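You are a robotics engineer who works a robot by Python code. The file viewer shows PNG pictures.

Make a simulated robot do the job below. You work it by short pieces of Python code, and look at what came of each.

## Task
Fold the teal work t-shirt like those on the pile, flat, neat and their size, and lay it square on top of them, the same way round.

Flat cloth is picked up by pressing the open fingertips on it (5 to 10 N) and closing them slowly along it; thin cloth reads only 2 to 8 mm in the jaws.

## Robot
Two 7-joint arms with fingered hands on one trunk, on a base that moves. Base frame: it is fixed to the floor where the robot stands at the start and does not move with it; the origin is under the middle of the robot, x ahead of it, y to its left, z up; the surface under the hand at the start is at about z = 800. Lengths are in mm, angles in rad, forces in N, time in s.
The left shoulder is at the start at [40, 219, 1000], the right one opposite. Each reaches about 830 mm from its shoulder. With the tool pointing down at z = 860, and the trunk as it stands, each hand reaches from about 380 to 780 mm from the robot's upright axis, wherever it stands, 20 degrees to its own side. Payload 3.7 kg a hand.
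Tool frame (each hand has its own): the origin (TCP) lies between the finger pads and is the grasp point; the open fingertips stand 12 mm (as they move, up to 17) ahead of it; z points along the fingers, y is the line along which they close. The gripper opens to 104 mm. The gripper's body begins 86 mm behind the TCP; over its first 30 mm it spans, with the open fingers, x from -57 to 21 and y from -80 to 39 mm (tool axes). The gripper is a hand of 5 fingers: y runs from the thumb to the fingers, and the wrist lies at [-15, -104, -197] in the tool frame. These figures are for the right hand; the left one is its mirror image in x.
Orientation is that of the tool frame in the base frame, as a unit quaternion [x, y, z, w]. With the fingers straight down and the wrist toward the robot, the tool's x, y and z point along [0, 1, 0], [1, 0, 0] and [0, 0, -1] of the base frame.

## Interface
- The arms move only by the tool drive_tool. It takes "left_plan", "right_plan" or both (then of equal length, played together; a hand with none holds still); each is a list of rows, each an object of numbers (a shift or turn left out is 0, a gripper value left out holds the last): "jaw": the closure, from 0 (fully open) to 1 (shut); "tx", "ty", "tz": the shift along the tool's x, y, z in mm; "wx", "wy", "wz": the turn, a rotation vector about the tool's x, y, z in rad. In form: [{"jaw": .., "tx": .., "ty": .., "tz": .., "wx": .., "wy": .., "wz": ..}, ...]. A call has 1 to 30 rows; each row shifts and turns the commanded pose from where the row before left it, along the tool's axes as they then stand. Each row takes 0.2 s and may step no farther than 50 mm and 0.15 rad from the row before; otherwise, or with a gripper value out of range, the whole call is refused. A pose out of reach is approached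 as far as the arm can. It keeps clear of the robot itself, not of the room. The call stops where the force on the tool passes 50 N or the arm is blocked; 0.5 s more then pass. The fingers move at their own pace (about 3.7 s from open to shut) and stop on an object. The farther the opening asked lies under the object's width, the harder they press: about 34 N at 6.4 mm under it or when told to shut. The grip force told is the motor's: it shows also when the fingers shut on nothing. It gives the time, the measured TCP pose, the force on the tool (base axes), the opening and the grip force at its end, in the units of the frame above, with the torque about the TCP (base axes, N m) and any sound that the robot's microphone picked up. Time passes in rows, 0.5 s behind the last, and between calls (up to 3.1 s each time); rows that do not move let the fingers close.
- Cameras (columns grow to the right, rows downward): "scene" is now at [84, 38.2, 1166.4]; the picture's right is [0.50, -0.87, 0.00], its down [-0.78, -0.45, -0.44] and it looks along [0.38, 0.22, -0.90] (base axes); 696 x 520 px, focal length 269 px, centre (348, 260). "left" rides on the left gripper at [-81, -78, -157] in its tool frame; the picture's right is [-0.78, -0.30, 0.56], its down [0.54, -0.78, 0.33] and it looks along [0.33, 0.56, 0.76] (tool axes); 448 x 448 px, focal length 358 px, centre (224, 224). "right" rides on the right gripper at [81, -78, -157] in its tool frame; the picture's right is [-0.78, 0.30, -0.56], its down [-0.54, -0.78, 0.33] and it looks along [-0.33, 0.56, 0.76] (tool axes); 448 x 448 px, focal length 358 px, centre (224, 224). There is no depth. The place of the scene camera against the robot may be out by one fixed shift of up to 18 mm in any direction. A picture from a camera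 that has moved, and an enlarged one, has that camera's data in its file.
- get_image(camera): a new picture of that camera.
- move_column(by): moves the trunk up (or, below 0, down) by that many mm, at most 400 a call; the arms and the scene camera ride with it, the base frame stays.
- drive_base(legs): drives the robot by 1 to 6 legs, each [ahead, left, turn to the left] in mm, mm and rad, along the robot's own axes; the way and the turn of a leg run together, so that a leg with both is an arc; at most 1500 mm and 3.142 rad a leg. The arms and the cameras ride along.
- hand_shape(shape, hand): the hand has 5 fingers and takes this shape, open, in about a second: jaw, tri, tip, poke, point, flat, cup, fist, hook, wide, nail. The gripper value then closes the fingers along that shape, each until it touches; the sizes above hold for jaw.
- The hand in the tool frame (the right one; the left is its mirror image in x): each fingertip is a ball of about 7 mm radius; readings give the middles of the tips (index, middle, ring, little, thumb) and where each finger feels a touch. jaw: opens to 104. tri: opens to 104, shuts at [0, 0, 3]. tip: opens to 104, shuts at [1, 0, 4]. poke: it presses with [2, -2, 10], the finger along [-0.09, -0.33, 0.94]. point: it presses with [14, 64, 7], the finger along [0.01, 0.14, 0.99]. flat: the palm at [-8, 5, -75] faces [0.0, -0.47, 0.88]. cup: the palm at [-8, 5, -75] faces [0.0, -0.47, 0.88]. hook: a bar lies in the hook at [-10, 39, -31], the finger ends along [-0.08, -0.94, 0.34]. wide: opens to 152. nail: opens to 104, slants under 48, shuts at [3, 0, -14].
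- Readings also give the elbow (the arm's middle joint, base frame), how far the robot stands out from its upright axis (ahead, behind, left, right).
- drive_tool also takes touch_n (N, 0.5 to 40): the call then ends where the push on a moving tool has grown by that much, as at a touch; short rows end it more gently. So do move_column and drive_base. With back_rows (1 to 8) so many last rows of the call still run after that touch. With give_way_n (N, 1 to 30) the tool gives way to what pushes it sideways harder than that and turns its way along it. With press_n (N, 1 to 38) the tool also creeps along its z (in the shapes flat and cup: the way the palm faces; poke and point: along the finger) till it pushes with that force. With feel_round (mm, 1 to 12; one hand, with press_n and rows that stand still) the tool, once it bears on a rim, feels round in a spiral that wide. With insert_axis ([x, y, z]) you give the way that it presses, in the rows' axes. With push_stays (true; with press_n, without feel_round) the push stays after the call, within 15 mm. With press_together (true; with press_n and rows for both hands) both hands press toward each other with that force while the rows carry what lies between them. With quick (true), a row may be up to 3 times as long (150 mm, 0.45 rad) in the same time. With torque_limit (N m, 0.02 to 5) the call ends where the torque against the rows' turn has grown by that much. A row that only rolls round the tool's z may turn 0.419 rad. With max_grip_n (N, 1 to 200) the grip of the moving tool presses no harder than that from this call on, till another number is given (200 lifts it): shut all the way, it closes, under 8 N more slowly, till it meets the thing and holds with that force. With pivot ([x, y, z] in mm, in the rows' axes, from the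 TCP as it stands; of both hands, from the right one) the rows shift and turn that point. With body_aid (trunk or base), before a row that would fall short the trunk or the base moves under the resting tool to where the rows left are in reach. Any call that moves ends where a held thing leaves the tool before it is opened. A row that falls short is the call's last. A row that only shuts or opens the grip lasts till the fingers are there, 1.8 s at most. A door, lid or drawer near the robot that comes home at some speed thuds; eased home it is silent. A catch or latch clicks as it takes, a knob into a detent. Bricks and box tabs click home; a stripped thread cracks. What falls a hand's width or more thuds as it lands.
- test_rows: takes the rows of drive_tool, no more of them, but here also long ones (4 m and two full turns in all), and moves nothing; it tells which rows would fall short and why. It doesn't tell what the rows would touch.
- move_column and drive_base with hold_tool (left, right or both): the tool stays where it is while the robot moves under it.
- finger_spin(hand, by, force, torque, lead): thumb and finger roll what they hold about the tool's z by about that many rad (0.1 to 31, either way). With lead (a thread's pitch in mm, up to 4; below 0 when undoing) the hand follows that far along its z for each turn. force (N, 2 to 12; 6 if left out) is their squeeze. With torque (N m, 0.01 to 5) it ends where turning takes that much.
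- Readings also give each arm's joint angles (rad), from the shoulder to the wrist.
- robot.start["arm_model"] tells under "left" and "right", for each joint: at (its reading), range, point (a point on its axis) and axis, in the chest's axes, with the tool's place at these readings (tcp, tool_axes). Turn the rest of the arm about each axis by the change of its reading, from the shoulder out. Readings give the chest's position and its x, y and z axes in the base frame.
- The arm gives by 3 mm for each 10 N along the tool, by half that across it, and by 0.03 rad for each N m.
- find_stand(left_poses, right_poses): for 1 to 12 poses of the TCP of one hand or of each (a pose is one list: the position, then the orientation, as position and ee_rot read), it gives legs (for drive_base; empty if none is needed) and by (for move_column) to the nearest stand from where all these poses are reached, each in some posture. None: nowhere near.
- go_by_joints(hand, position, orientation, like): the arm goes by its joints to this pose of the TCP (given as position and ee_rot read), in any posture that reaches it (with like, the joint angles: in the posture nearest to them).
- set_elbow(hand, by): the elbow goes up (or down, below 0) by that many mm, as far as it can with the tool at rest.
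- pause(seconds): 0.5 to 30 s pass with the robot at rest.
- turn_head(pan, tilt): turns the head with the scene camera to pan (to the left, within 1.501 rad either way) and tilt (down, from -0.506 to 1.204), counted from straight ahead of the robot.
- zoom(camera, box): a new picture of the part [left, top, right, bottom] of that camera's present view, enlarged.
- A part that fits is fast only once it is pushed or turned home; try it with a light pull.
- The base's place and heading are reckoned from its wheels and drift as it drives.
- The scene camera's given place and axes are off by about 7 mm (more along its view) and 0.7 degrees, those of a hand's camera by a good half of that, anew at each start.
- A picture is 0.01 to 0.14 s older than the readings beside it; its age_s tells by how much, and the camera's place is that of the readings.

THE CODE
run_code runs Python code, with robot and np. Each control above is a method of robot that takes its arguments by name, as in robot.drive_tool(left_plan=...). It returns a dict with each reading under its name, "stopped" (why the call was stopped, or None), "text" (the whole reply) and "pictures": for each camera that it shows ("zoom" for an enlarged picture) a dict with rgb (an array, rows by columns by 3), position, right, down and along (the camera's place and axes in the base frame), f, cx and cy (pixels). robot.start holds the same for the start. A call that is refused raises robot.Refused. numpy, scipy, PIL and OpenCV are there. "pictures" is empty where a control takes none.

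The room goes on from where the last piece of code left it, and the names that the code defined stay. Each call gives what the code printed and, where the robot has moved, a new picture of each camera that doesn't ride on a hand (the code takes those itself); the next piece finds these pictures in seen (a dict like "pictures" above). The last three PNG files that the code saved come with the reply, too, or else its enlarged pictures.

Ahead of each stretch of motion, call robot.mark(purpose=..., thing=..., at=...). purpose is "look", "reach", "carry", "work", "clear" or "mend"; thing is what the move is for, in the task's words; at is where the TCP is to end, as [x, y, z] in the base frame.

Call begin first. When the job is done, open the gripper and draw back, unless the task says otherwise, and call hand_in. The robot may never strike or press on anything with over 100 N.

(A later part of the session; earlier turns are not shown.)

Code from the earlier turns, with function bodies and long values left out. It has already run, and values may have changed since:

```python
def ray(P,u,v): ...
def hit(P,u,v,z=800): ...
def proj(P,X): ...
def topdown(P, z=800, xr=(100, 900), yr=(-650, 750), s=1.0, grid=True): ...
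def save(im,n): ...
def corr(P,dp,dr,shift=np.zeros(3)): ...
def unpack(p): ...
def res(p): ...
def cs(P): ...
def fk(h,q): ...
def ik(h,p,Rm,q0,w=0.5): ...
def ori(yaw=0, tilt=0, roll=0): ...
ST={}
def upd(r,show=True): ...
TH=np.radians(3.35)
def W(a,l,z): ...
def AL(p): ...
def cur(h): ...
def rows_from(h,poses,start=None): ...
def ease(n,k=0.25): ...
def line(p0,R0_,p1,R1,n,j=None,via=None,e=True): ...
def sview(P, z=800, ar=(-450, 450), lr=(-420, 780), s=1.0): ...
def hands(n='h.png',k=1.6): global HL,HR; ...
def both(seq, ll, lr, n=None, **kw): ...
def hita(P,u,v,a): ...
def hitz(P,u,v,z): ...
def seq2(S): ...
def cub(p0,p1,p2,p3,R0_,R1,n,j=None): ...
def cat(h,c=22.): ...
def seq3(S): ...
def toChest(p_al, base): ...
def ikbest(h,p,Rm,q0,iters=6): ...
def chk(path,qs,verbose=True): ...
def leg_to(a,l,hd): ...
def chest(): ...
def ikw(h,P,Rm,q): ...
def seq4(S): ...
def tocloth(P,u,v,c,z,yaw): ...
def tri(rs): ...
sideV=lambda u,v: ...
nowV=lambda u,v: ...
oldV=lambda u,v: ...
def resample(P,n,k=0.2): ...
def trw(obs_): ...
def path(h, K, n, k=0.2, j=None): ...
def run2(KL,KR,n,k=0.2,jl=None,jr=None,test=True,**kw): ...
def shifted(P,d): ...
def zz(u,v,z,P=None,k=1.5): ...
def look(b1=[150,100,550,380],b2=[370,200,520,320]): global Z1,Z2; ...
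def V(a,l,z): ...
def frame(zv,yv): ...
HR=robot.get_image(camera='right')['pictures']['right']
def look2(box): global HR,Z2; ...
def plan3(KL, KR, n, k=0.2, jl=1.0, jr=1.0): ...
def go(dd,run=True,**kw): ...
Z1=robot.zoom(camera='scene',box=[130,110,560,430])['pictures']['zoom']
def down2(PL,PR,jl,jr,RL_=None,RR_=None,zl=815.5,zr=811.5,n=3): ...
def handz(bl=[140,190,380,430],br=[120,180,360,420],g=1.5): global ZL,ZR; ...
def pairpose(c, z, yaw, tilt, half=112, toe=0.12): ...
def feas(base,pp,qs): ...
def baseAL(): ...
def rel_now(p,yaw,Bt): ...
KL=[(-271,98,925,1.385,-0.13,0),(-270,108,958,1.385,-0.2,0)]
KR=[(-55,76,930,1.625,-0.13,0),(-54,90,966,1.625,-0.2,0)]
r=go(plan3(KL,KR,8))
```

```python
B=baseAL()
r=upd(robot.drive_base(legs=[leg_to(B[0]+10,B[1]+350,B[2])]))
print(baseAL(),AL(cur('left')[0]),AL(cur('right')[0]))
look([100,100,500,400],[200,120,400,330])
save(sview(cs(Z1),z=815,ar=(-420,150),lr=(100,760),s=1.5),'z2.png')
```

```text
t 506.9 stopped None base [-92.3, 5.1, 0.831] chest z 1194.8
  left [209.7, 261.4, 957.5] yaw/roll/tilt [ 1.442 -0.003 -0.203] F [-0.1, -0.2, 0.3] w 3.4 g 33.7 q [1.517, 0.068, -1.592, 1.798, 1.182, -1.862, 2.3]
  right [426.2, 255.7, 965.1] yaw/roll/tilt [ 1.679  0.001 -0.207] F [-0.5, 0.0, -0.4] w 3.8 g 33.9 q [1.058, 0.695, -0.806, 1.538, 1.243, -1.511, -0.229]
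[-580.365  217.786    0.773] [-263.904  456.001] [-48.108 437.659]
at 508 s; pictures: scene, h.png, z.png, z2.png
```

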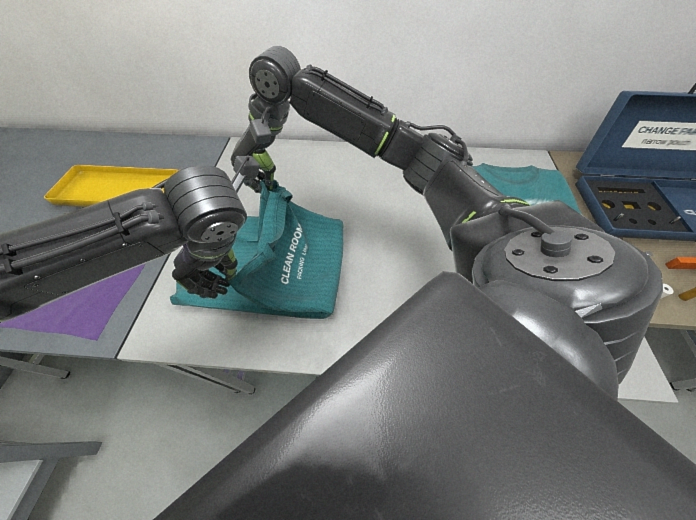

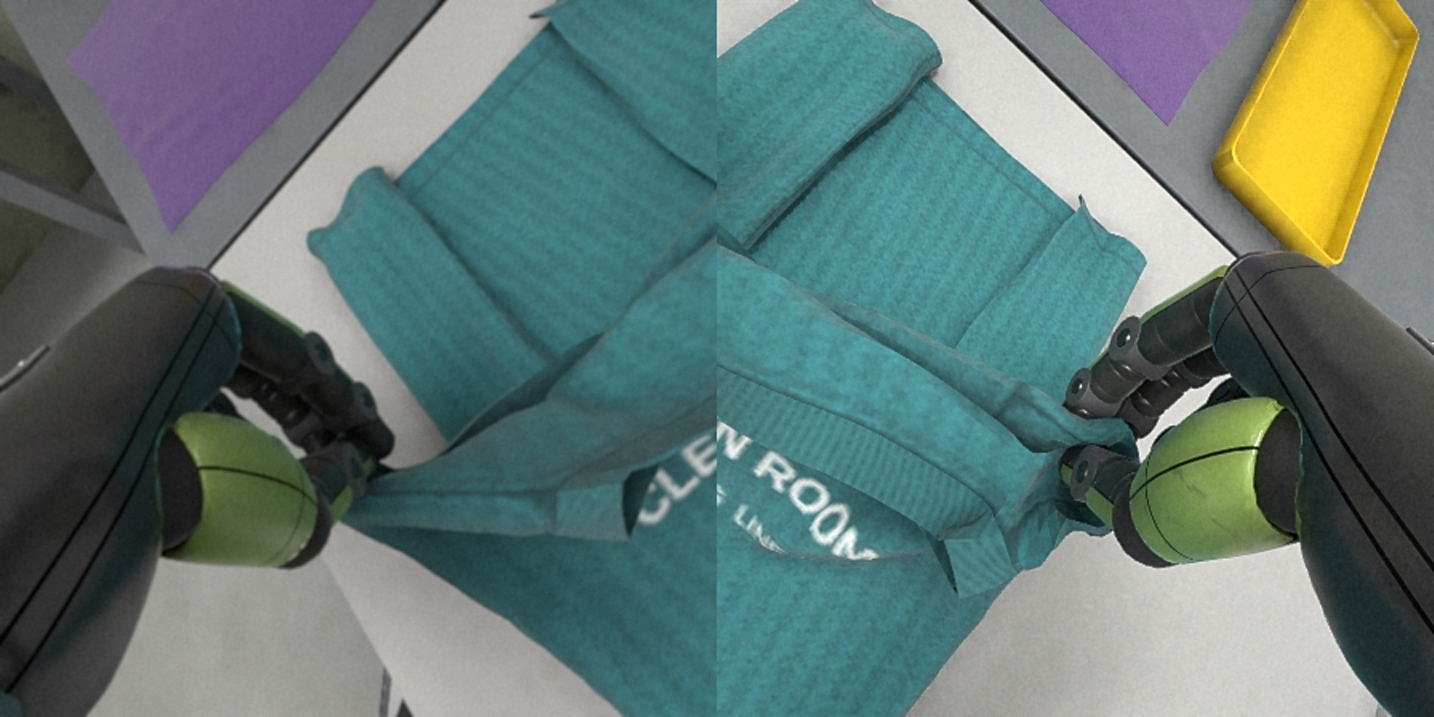

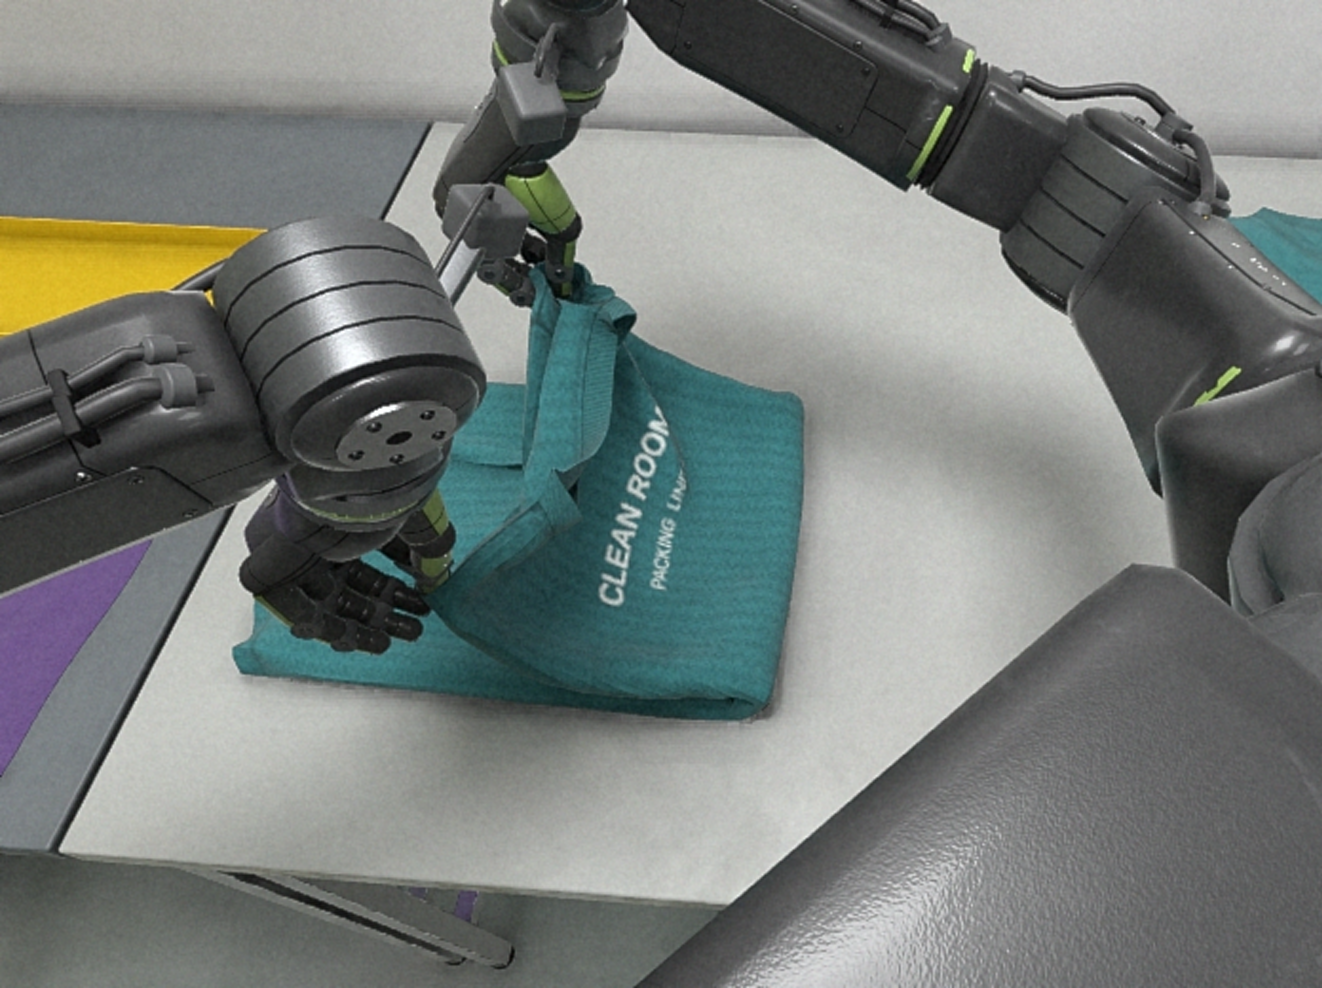

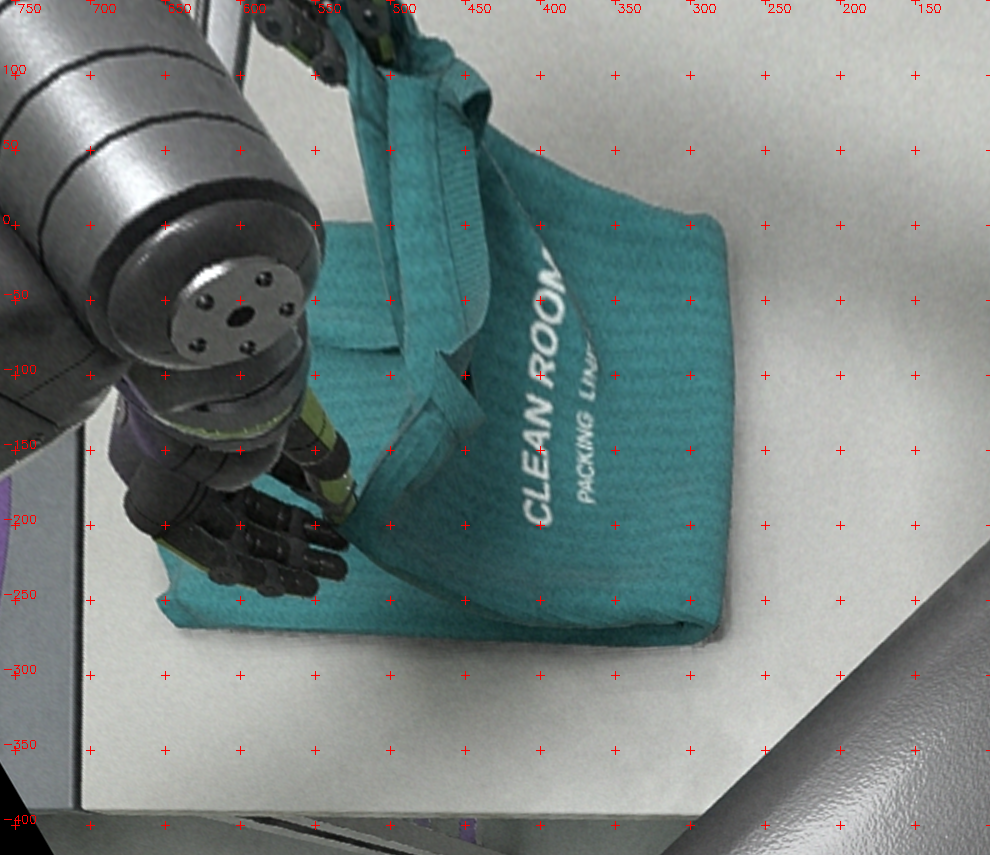

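```python
B=baseAL()
r=upd(robot.drive_base(legs=[leg_to(B[0]+8,B[1]+68,B[2])]),False)
pL=AL(cur('left')[0]); pR=AL(cur('right')[0]); print(baseAL(),pL,pR)
KL=[(-253,pL[1]+32,915,1.385,-0.35,0),(-245,582,866,1.385,-0.55,0)]
KR=[(-37,pR[1]+34,920,1.625,-0.35,0.04),(-29,570,866,1.625,-0.55,0.1)]
r=go(plan3(KL,KR,10))
look([100,100,500,400],[200,120,400,330])
save(sview(cs(Z1),z=818,ar=(-420,150),lr=(200,760),s=1.8),'z2.png')
```

```text
[-573.549  284.602    0.771] [-255.486  524.526] [-39.466 506.572]
t 512.0 stopped None base [-89.4, 71.9, 0.829] chest z 1193.9
  left [221.3, 387.9, 866.6] yaw/roll/tilt [ 1.445 -0.004 -0.549] F [0.3, -0.7, 0.9] w 3.4 g 34.0 q [1.339, 0.258, -1.597, 1.543, 1.253, -1.508, 1.922]
  right [437.5, 388.5, 867.0] yaw/roll/tilt [ 1.685  0.097 -0.547] F [-0.6, 0.1, 0.1] w 3.8 g 33.7 q [1.23, 0.209, -1.011, 0.641, 1.121, -1.534, -0.518]
  extra {"left joints allow a turn about the tool's z of": [2.967, -1.396], "right joints allow a turn about the tool's z of": [1.745, -0.175]}
at 512 s; pictures: scene, h.png, z.png, z2.png
```

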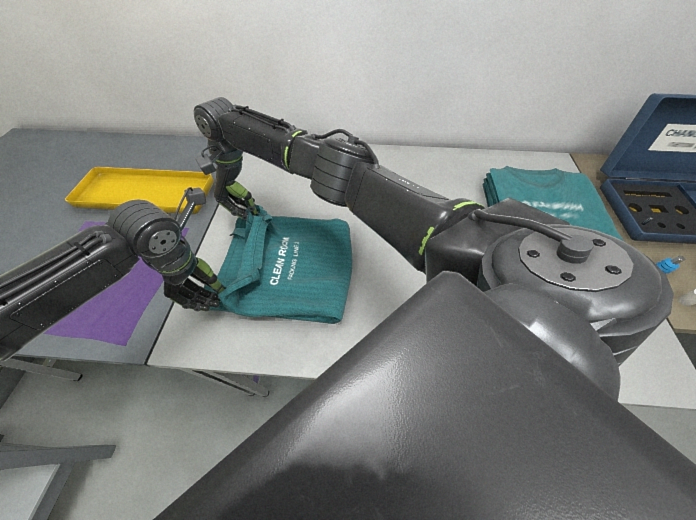

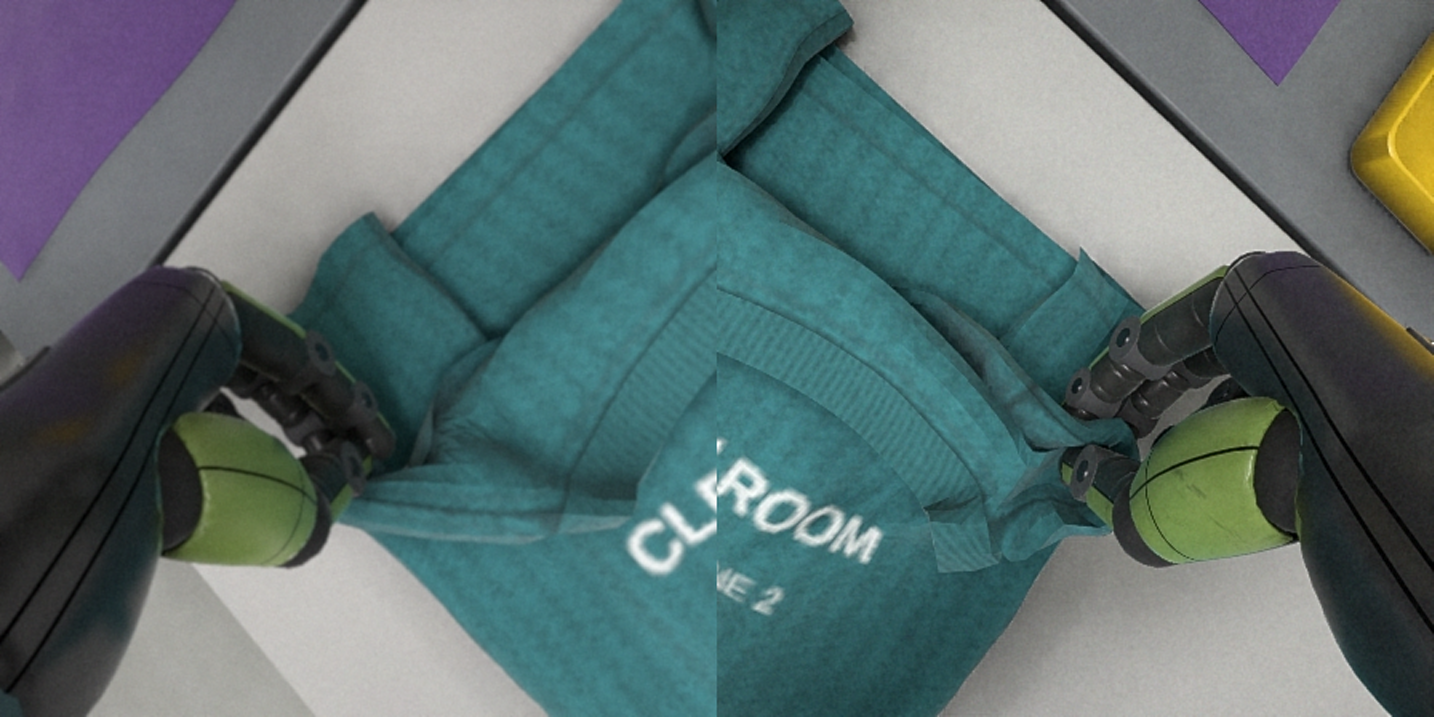

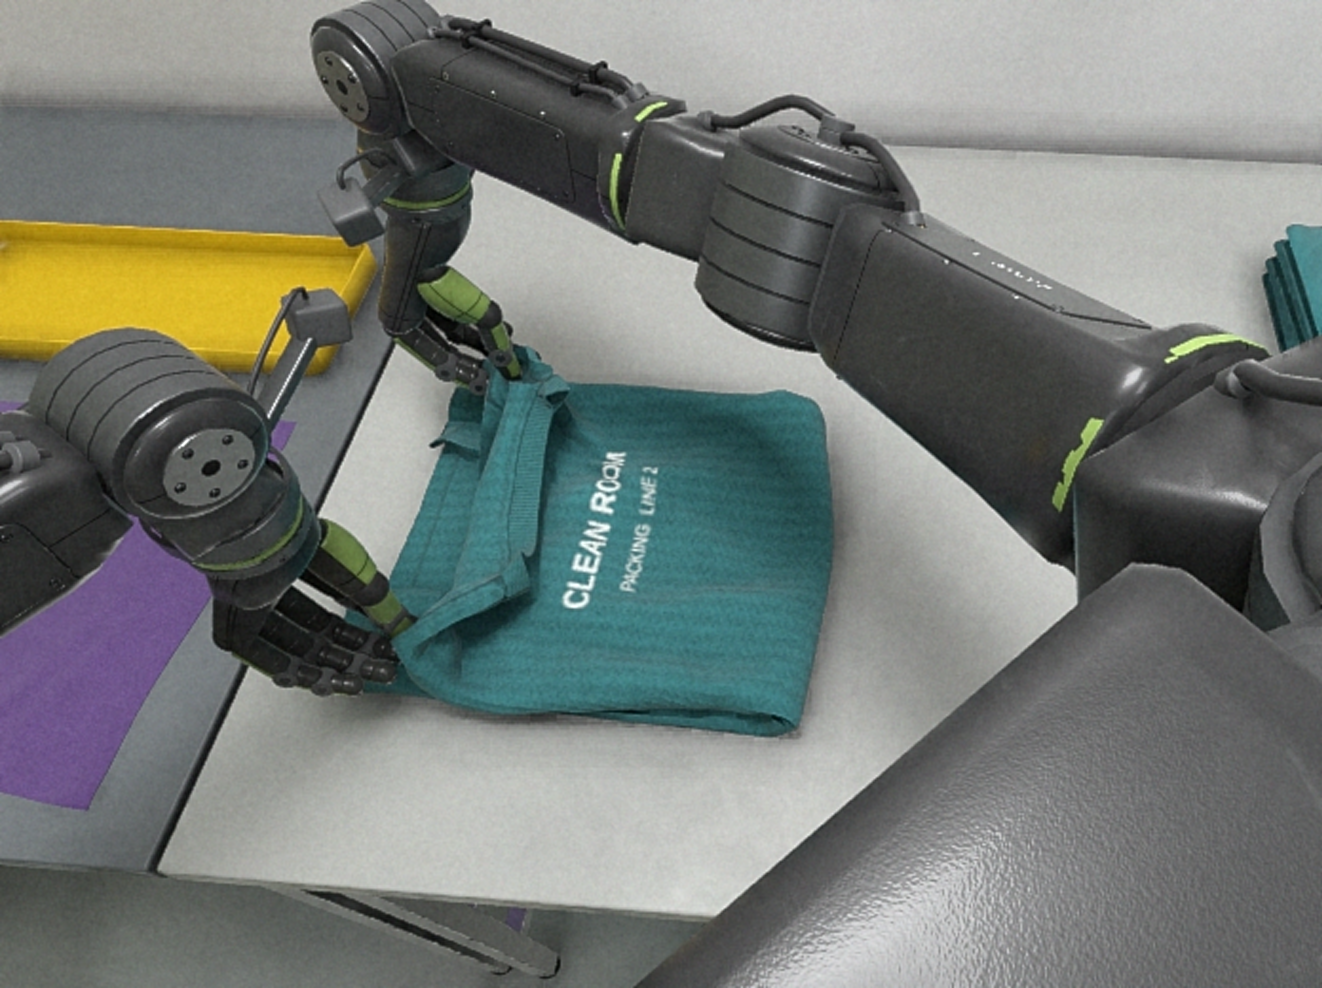

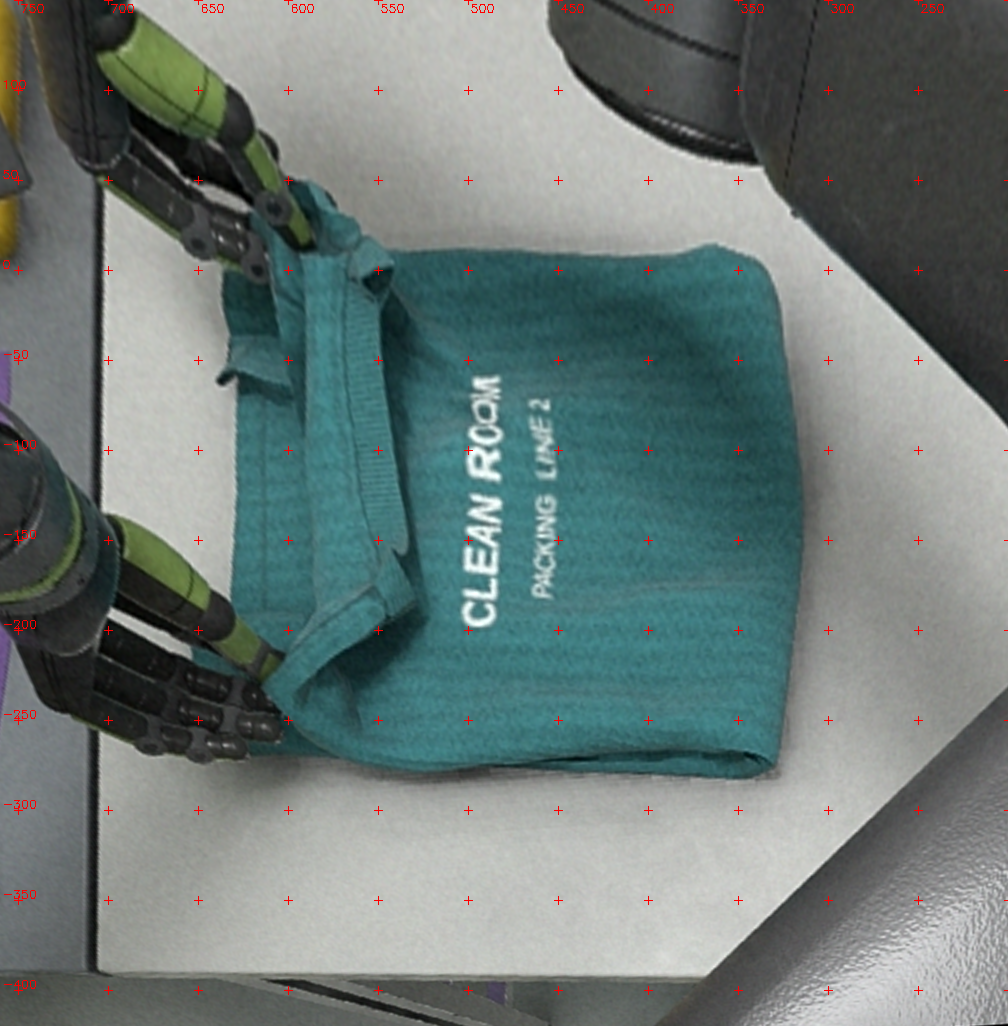

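```python
C=cs(Z1); k=1.9
print('neck tip A',trw([(C,531/k,588/k),(HL,633/1.6,527/1.6)]),'neck tip B',trw([(C,570/k,393/k),(HR,(990-717)/1.6,570/1.6)]))
qs={'left':np.array(ST['left_joint angles']),'right':np.array(ST['right_joint angles'])}
for base in [(-572,390,0.77),(-572,440,0.77),(-560,440,0.5),(-590,500,0.5),(-540,420,0.3)]:
    q=dict(qs); row=[]
    for tilt,z in ((-0.55,866),(-0.9,866),(-1.2,870),(-1.45,880)):
        o=feas((*base,1194),pairpose((-137,598),z,1.505,tilt,108),q); q={h:o[h][0] for h in o}
        row.append(' '.join(('X%3.0f'%o[h][1] if o[h][1]>3 else '%.2f'%o[h][2]) for h in o))
    print(base,' | '.join(row),q['right'].round(2),q['left'].round(2))
```

```text
neck tip A (array([-200.,  512.,  853.]), [3, 3]) neck tip B (array([-28., 524., 854.]), [2, 2])
(-572, 390, 0.77) 0.55 0.67 | 0.67 0.44 | 0.71 X 20 | 0.65 X 48 [ 1.33 -0.09 -1.9   0.13  1.5  -1.87 -0.63] [ 1.06  0.29 -1.36  1.23  1.91 -1.36  1.45]
(-572, 440, 0.77) 0.44 0.68 | 0.59 0.47 | 0.65 0.24 | 0.65 X 21 [ 1.3  -0.03 -1.91  0.13  1.49 -1.91 -0.67] [ 1.02  0.25 -1.37  1.34  1.84 -1.29  1.58]
(-560, 440, 0.5) 0.48 0.65 | 0.61 0.32 | 0.72 X 30 | 0.82 X 57 [ 1.32 -0.31 -1.86  0.13  1.37 -1.84 -0.68] [ 0.88  0.64 -1.23  1.68  1.78 -1.19  1.72]
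(-590, 500, 0.5) 0.42 0.65 | 0.66 0.44 | 0.80 X 16 | 0.86 X 40 [ 1.31 -0.21 -1.84  0.13  1.3  -1.84 -0.76] [ 0.9   0.47 -1.27  1.62  1.7  -1.15  1.84]
(-540, 420, 0.3) 0.32 0.30 | 0.38 X 26 | 0.50 X 63 | 0.62 X 92 [ 1.31 -0.37 -1.57  0.41  1.09 -1.83 -0.55] [ 0.65  0.97 -1.04  1.89  1.8  -1.11  1.72]
at 512 s; pictures: none, as the robot has not moved
```

```python
B=baseAL()
r=upd(robot.drive_base(legs=[leg_to(B[0],B[1]+100,B[2])],hold_tool='both'),False)
print(baseAL(),AL(cur('left')[0]),AL(cur('right')[0]),r['stopped'])
KL=[(-243,597,858,1.385,-0.62,0),(-242,607,846,1.385,-0.7,0)]
KR=[(-28,587,857,1.625,-0.62,0.05),(-27,598,843,1.625,-0.7,0.0)]
r=go(plan3(KL,KR,6))
look([150,130,470,370],[220,170,380,330])
save(sview(cs(Z1),z=818,ar=(-350,80),lr=(250,730),s=2.2),'z2.png')
```

```text
[-571.381  381.541    0.77 ] [-244.603  578.682] [-28.526 566.836] None
t 516.5 stopped None base [-92.9, 169.0, 0.828] chest z 1195.7
  left [222.0, 414.4, 846.2] yaw/roll/tilt [ 1.442 -0.004 -0.7  ] F [0.3, -1.0, 0.6] w 3.4 g 34.1 q [1.241, 0.169, -1.573, 1.515, 1.295, -1.471, 1.97]
  right [438.1, 417.1, 842.9] yaw/roll/tilt [ 1.68  -0.001 -0.697] F [-0.7, 0.2, 0.1] w 3.8 g 33.9 q [1.108, 0.386, -1.066, 0.988, 1.023, -1.627, -0.365]
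  extra {"left joints allow a turn about the tool's z of": [2.967, -1.396], "right joints allow a turn about the tool's z of": [2.094, -0.524]}
at 517 s; pictures: scene, h.png, z.png, z2.png
```

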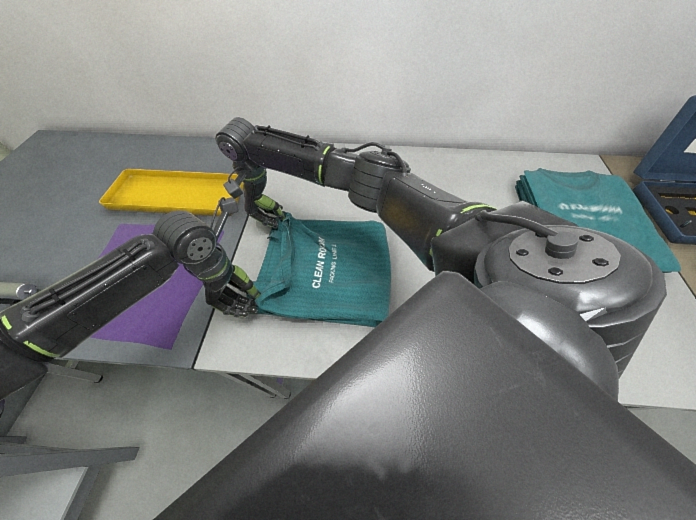

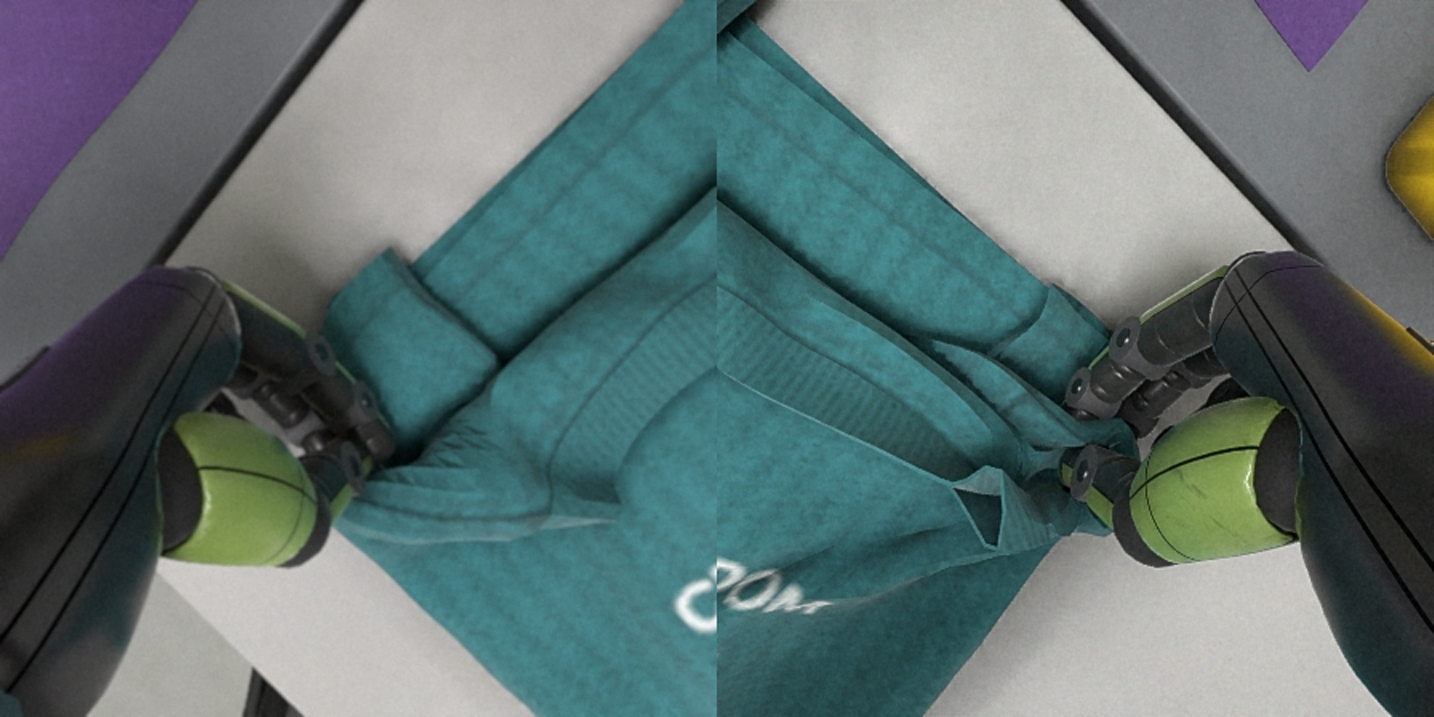

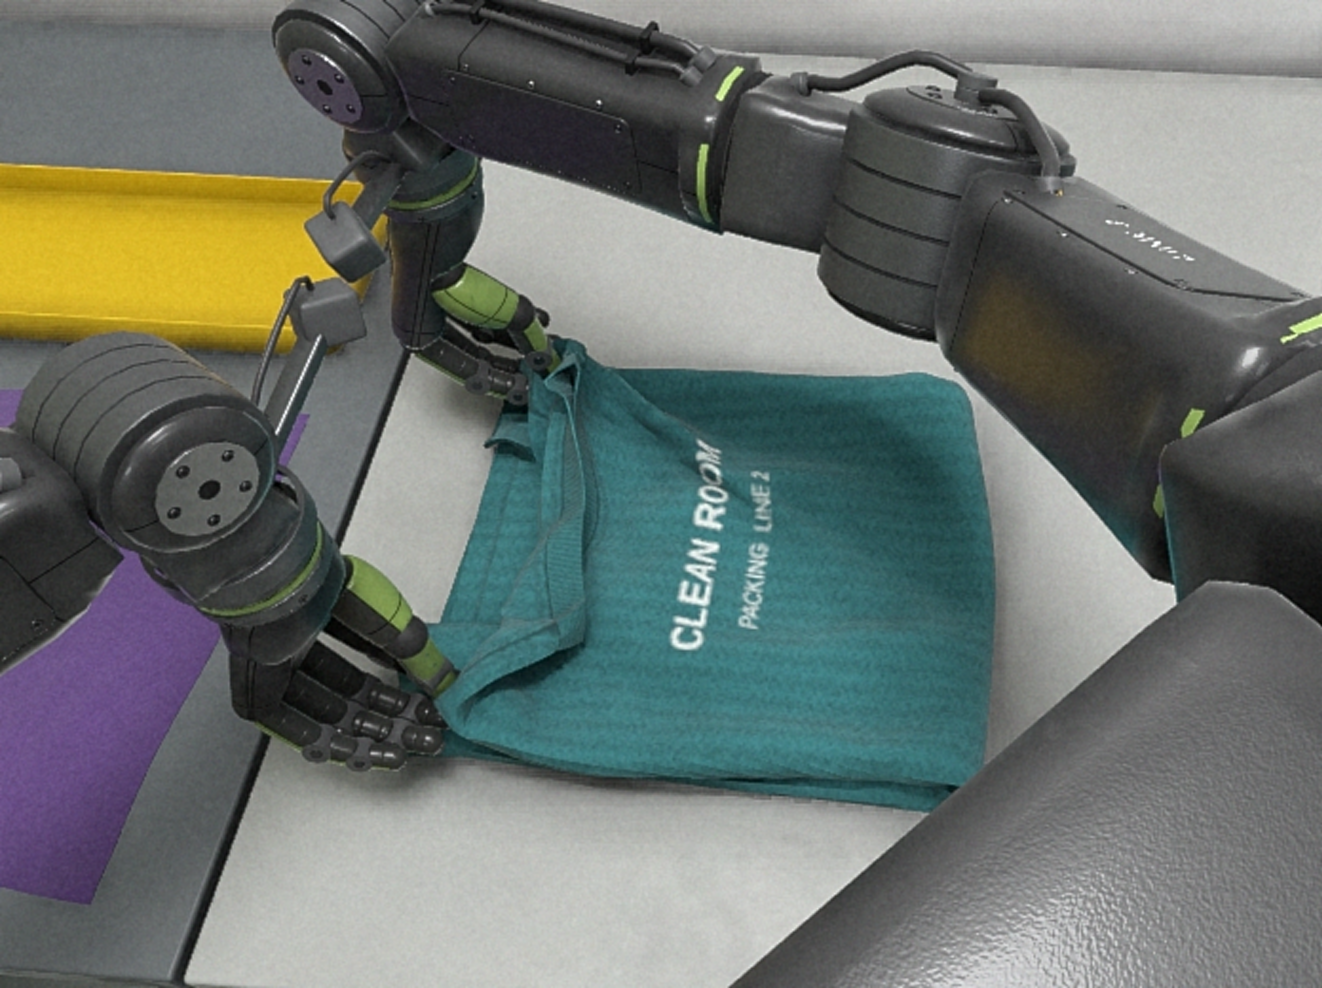

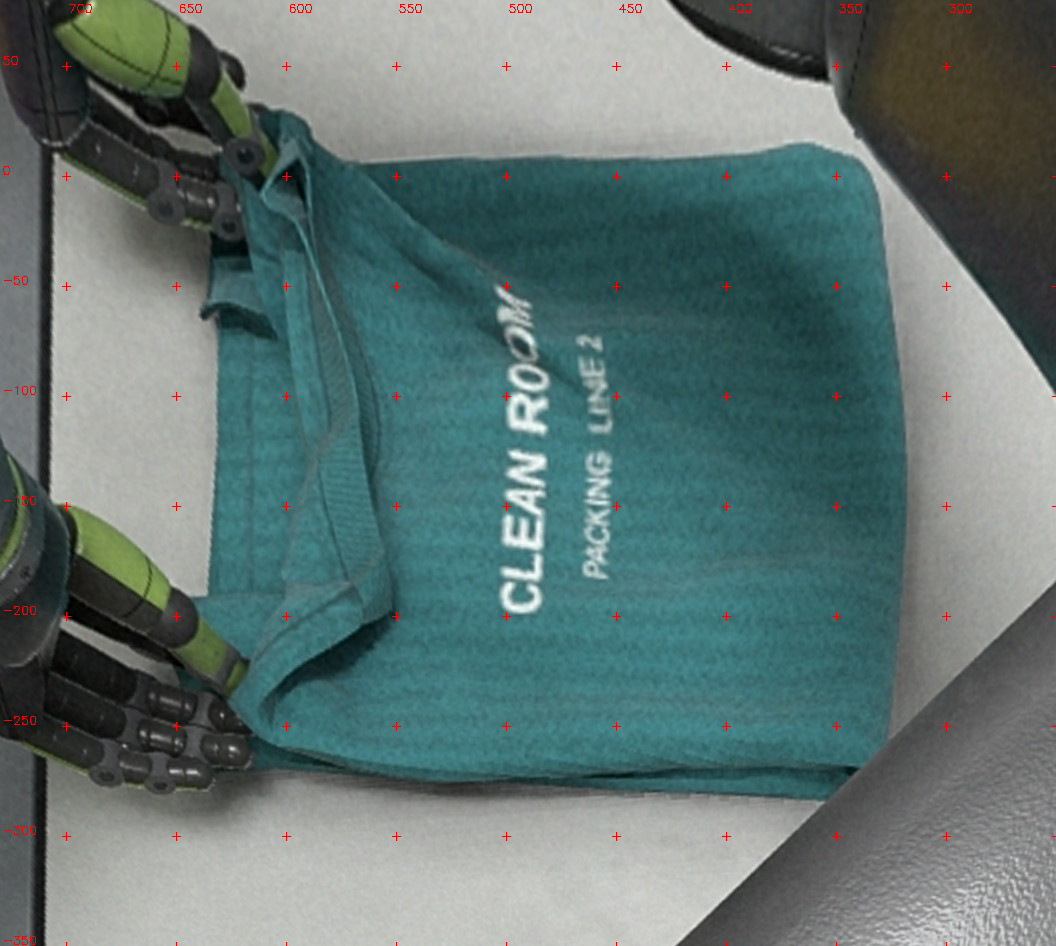

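```python
for tR_,ro in ((-1.1,0.05),(-1.05,0.15),(-0.98,0.15),(-0.9,0.12)):
    KL=[(-242,616,851,1.385,-1.1,0)]
    KR=[(-27,607,849,1.625,tR_,ro)]
    dd=plan3(KL,KR,6)
    t=robot.test_rows(**dd)
    if 'every row is in reach' in t['text']: break
print(tR_,ro)
r=go(dd)
look([150,130,470,370],[220,170,380,330])
save(sview(cs(Z1),z=818,ar=(-350,80),lr=(250,730),s=2.2),'z2.png')
```

```text
-0.98 0.15
t 518.3 stopped None base [-92.9, 169.0, 0.828] chest z 1195.6
  left [222.2, 421.7, 850.8] yaw/roll/tilt [ 1.442 -0.001 -1.099] F [0.9, -1.8, 0.8] w 3.2 g 33.7 q [1.133, 0.204, -1.414, 1.255, 1.597, -1.466, 1.607]
  right [438.1, 425.0, 847.0] yaw/roll/tilt [ 1.688  0.111 -0.913] F [-0.9, 0.3, -0.4] w 3.8 g 33.6 q [1.307, -0.033, -1.079, 0.094, 0.949, -1.621, -0.749]
  extra {"left joints allow a turn about the tool's z of": [2.269, -0.873], "right joints allow a turn about the tool's z of": [0.0, 0.0]}
at 519 s; pictures: scene, h.png, z.png, z2.png
```

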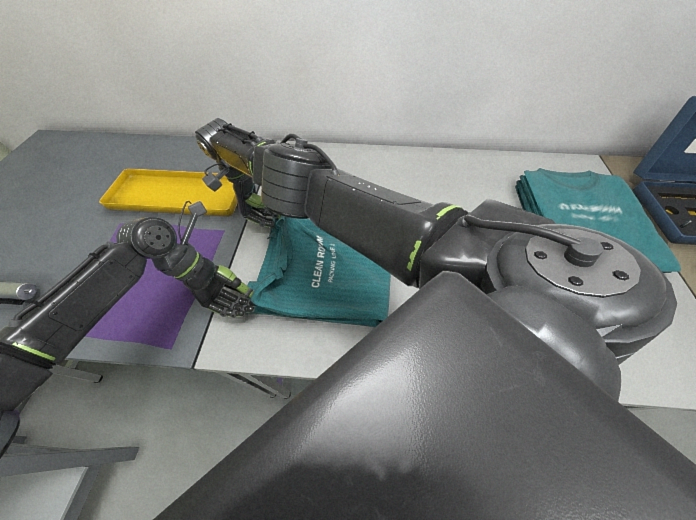

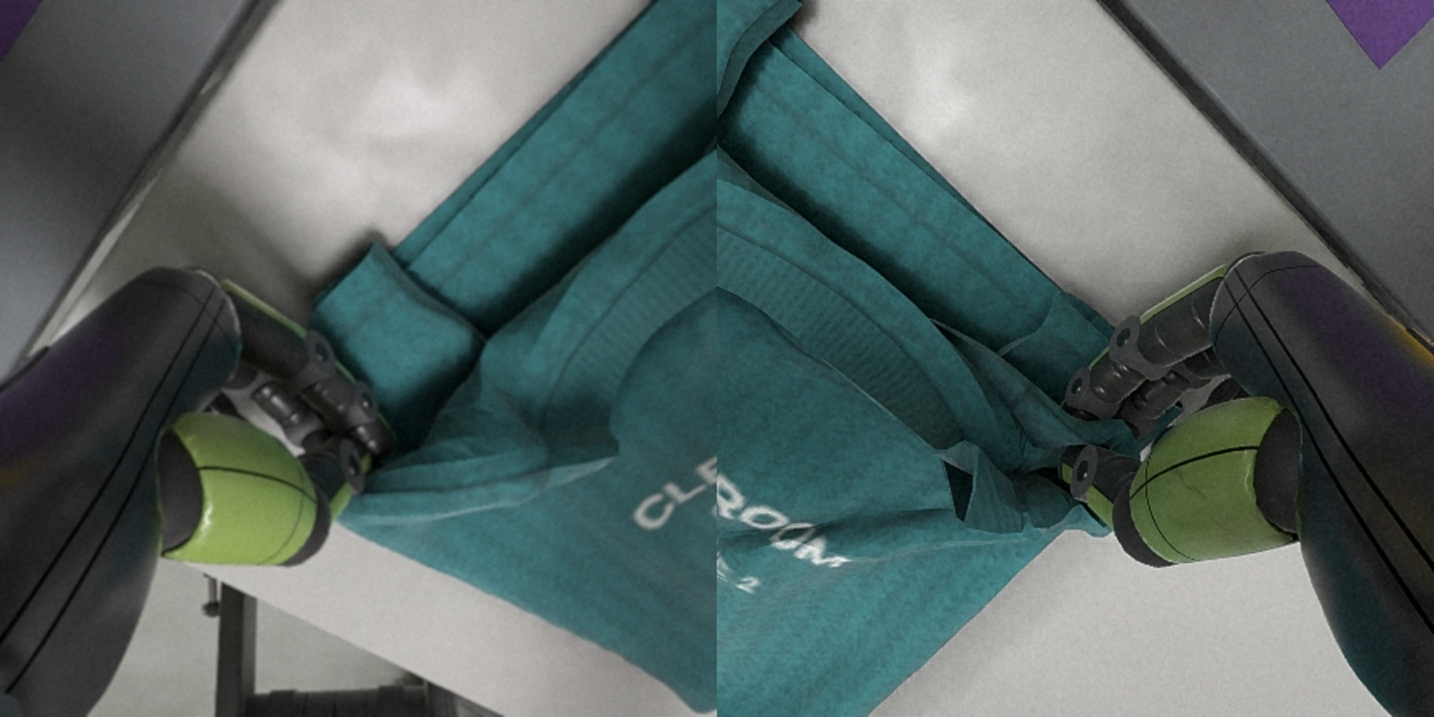

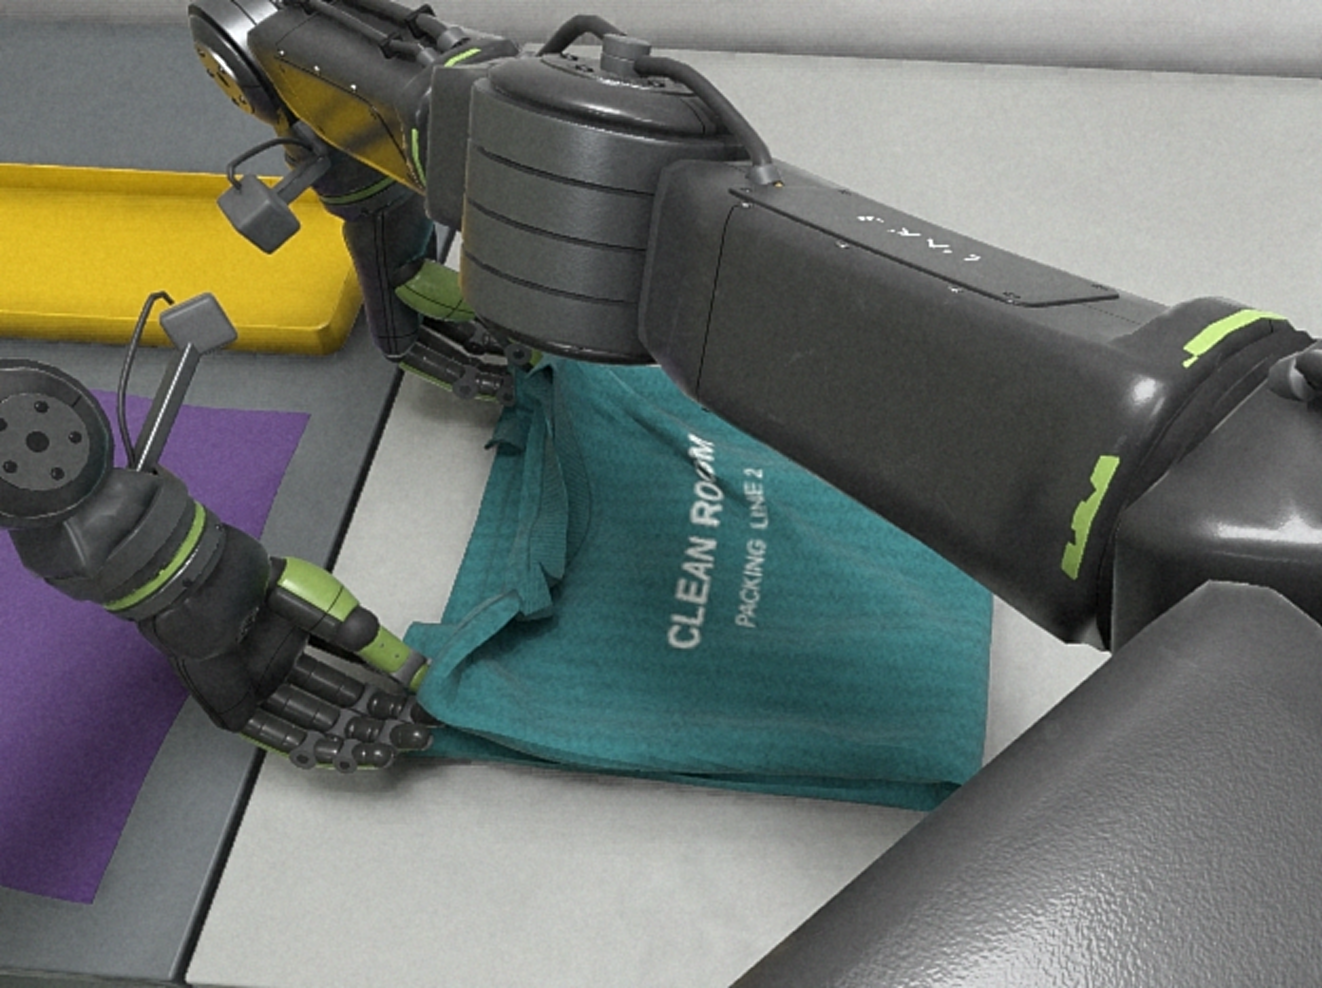

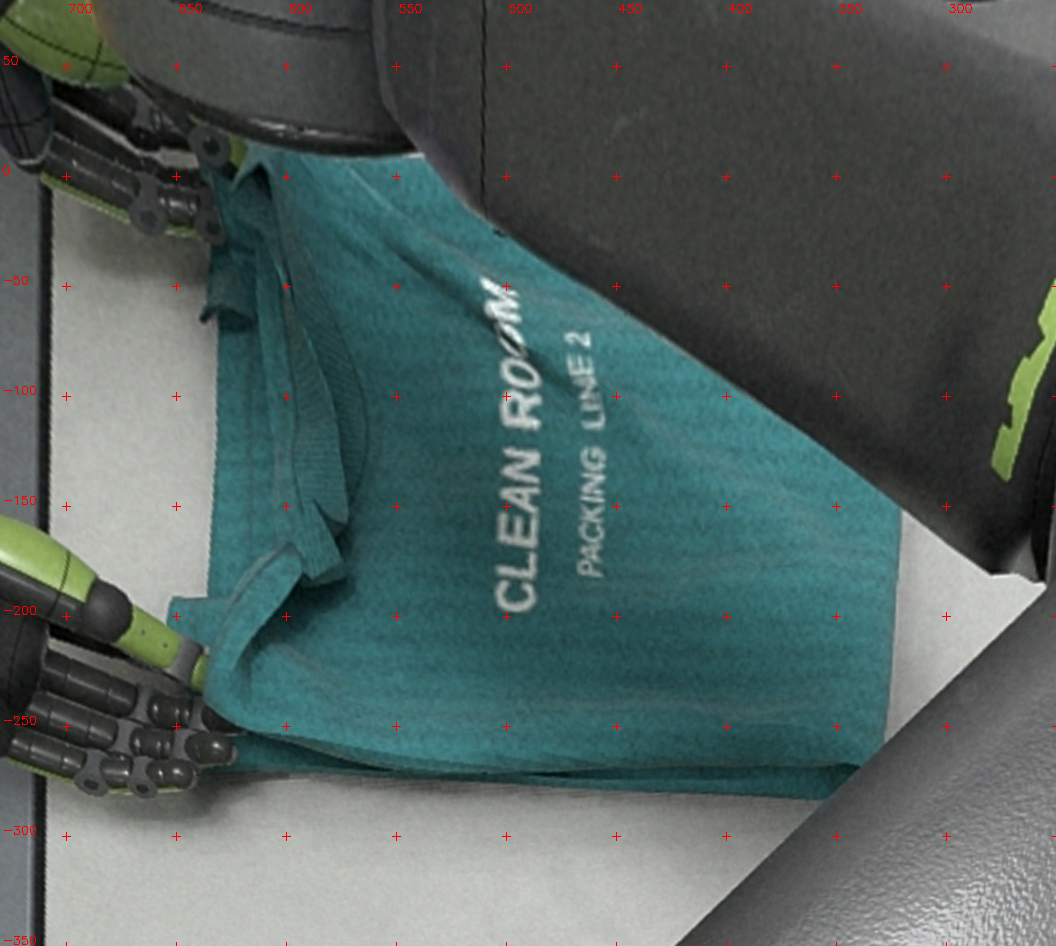

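```python
robot.mark(purpose='clear',thing='collar half of the teal t-shirt',at=list(W(-135,640,880)))
js=[0.94,0.88,0.83,0.78,0.74,0.72,0.72,0.72,0.72,0.72,0.72,0.72]
lL=[616,617,619,623,629,636,642,647,650,651,651,651]; zL=[851,851,852,854,856,859,864,870,877,883,887,888]; tL=[-1.1,-1.1,-1.1,-1.08,-1.04,-0.98,-0.9,-0.8,-0.7,-0.6,-0.53,-0.5]
lR=[606,606,607,610,615,621,627,632,635,636,636,636]; zR=[848,848,849,851,853,857,862,869,876,883,887,888]; tR=[-0.91,-0.9,-0.88,-0.85,-0.8,-0.74,-0.67,-0.6,-0.53,-0.46,-0.42,-0.4]
Ls=[(W(-242,l,z),ori(TH+1.385,t,0),j) for l,z,t,j in zip(lL,zL,tL,js)]
Rs=[(W(-28,l,z),ori(TH+1.625,t,0.11),j) for l,z,t,j in zip(lR,zR,tR,js)]
r=go(dict(left_plan=rows_from('left',Ls),right_plan=rows_from('right',Rs)))
if r:
    look([150,130,470,370],[220,170,380,330])
    save(sview(cs(Z1),z=818,ar=(-350,80),lr=(250,730),s=2.2),'z2.png')
```

```text
t 521.3 stopped None base [-92.9, 169.0, 0.828] chest z 1195.9
  left [220.6, 457.4, 888.3] yaw/roll/tilt [ 1.442  0.002 -0.5  ] F [0.2, -0.4, 0.4] w 28.5 g 0.1 q [1.368, 0.195, -1.59, 1.599, 1.237, -1.583, 2.028]
  right [433.1, 452.3, 889.1] yaw/roll/tilt [ 1.687  0.112 -0.404] F [-0.5, 0.0, -0.3] w 27.7 g 0.2 q [1.1, 0.447, -0.888, 1.07, 1.169, -1.555, -0.408]
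  extra {"left joints allow a turn about the tool's z of": [3.316, -1.571], "right joints allow a turn about the tool's z of": [2.269, -0.524]}
at 521 s; pictures: scene, h.png, z.png, z2.png
```

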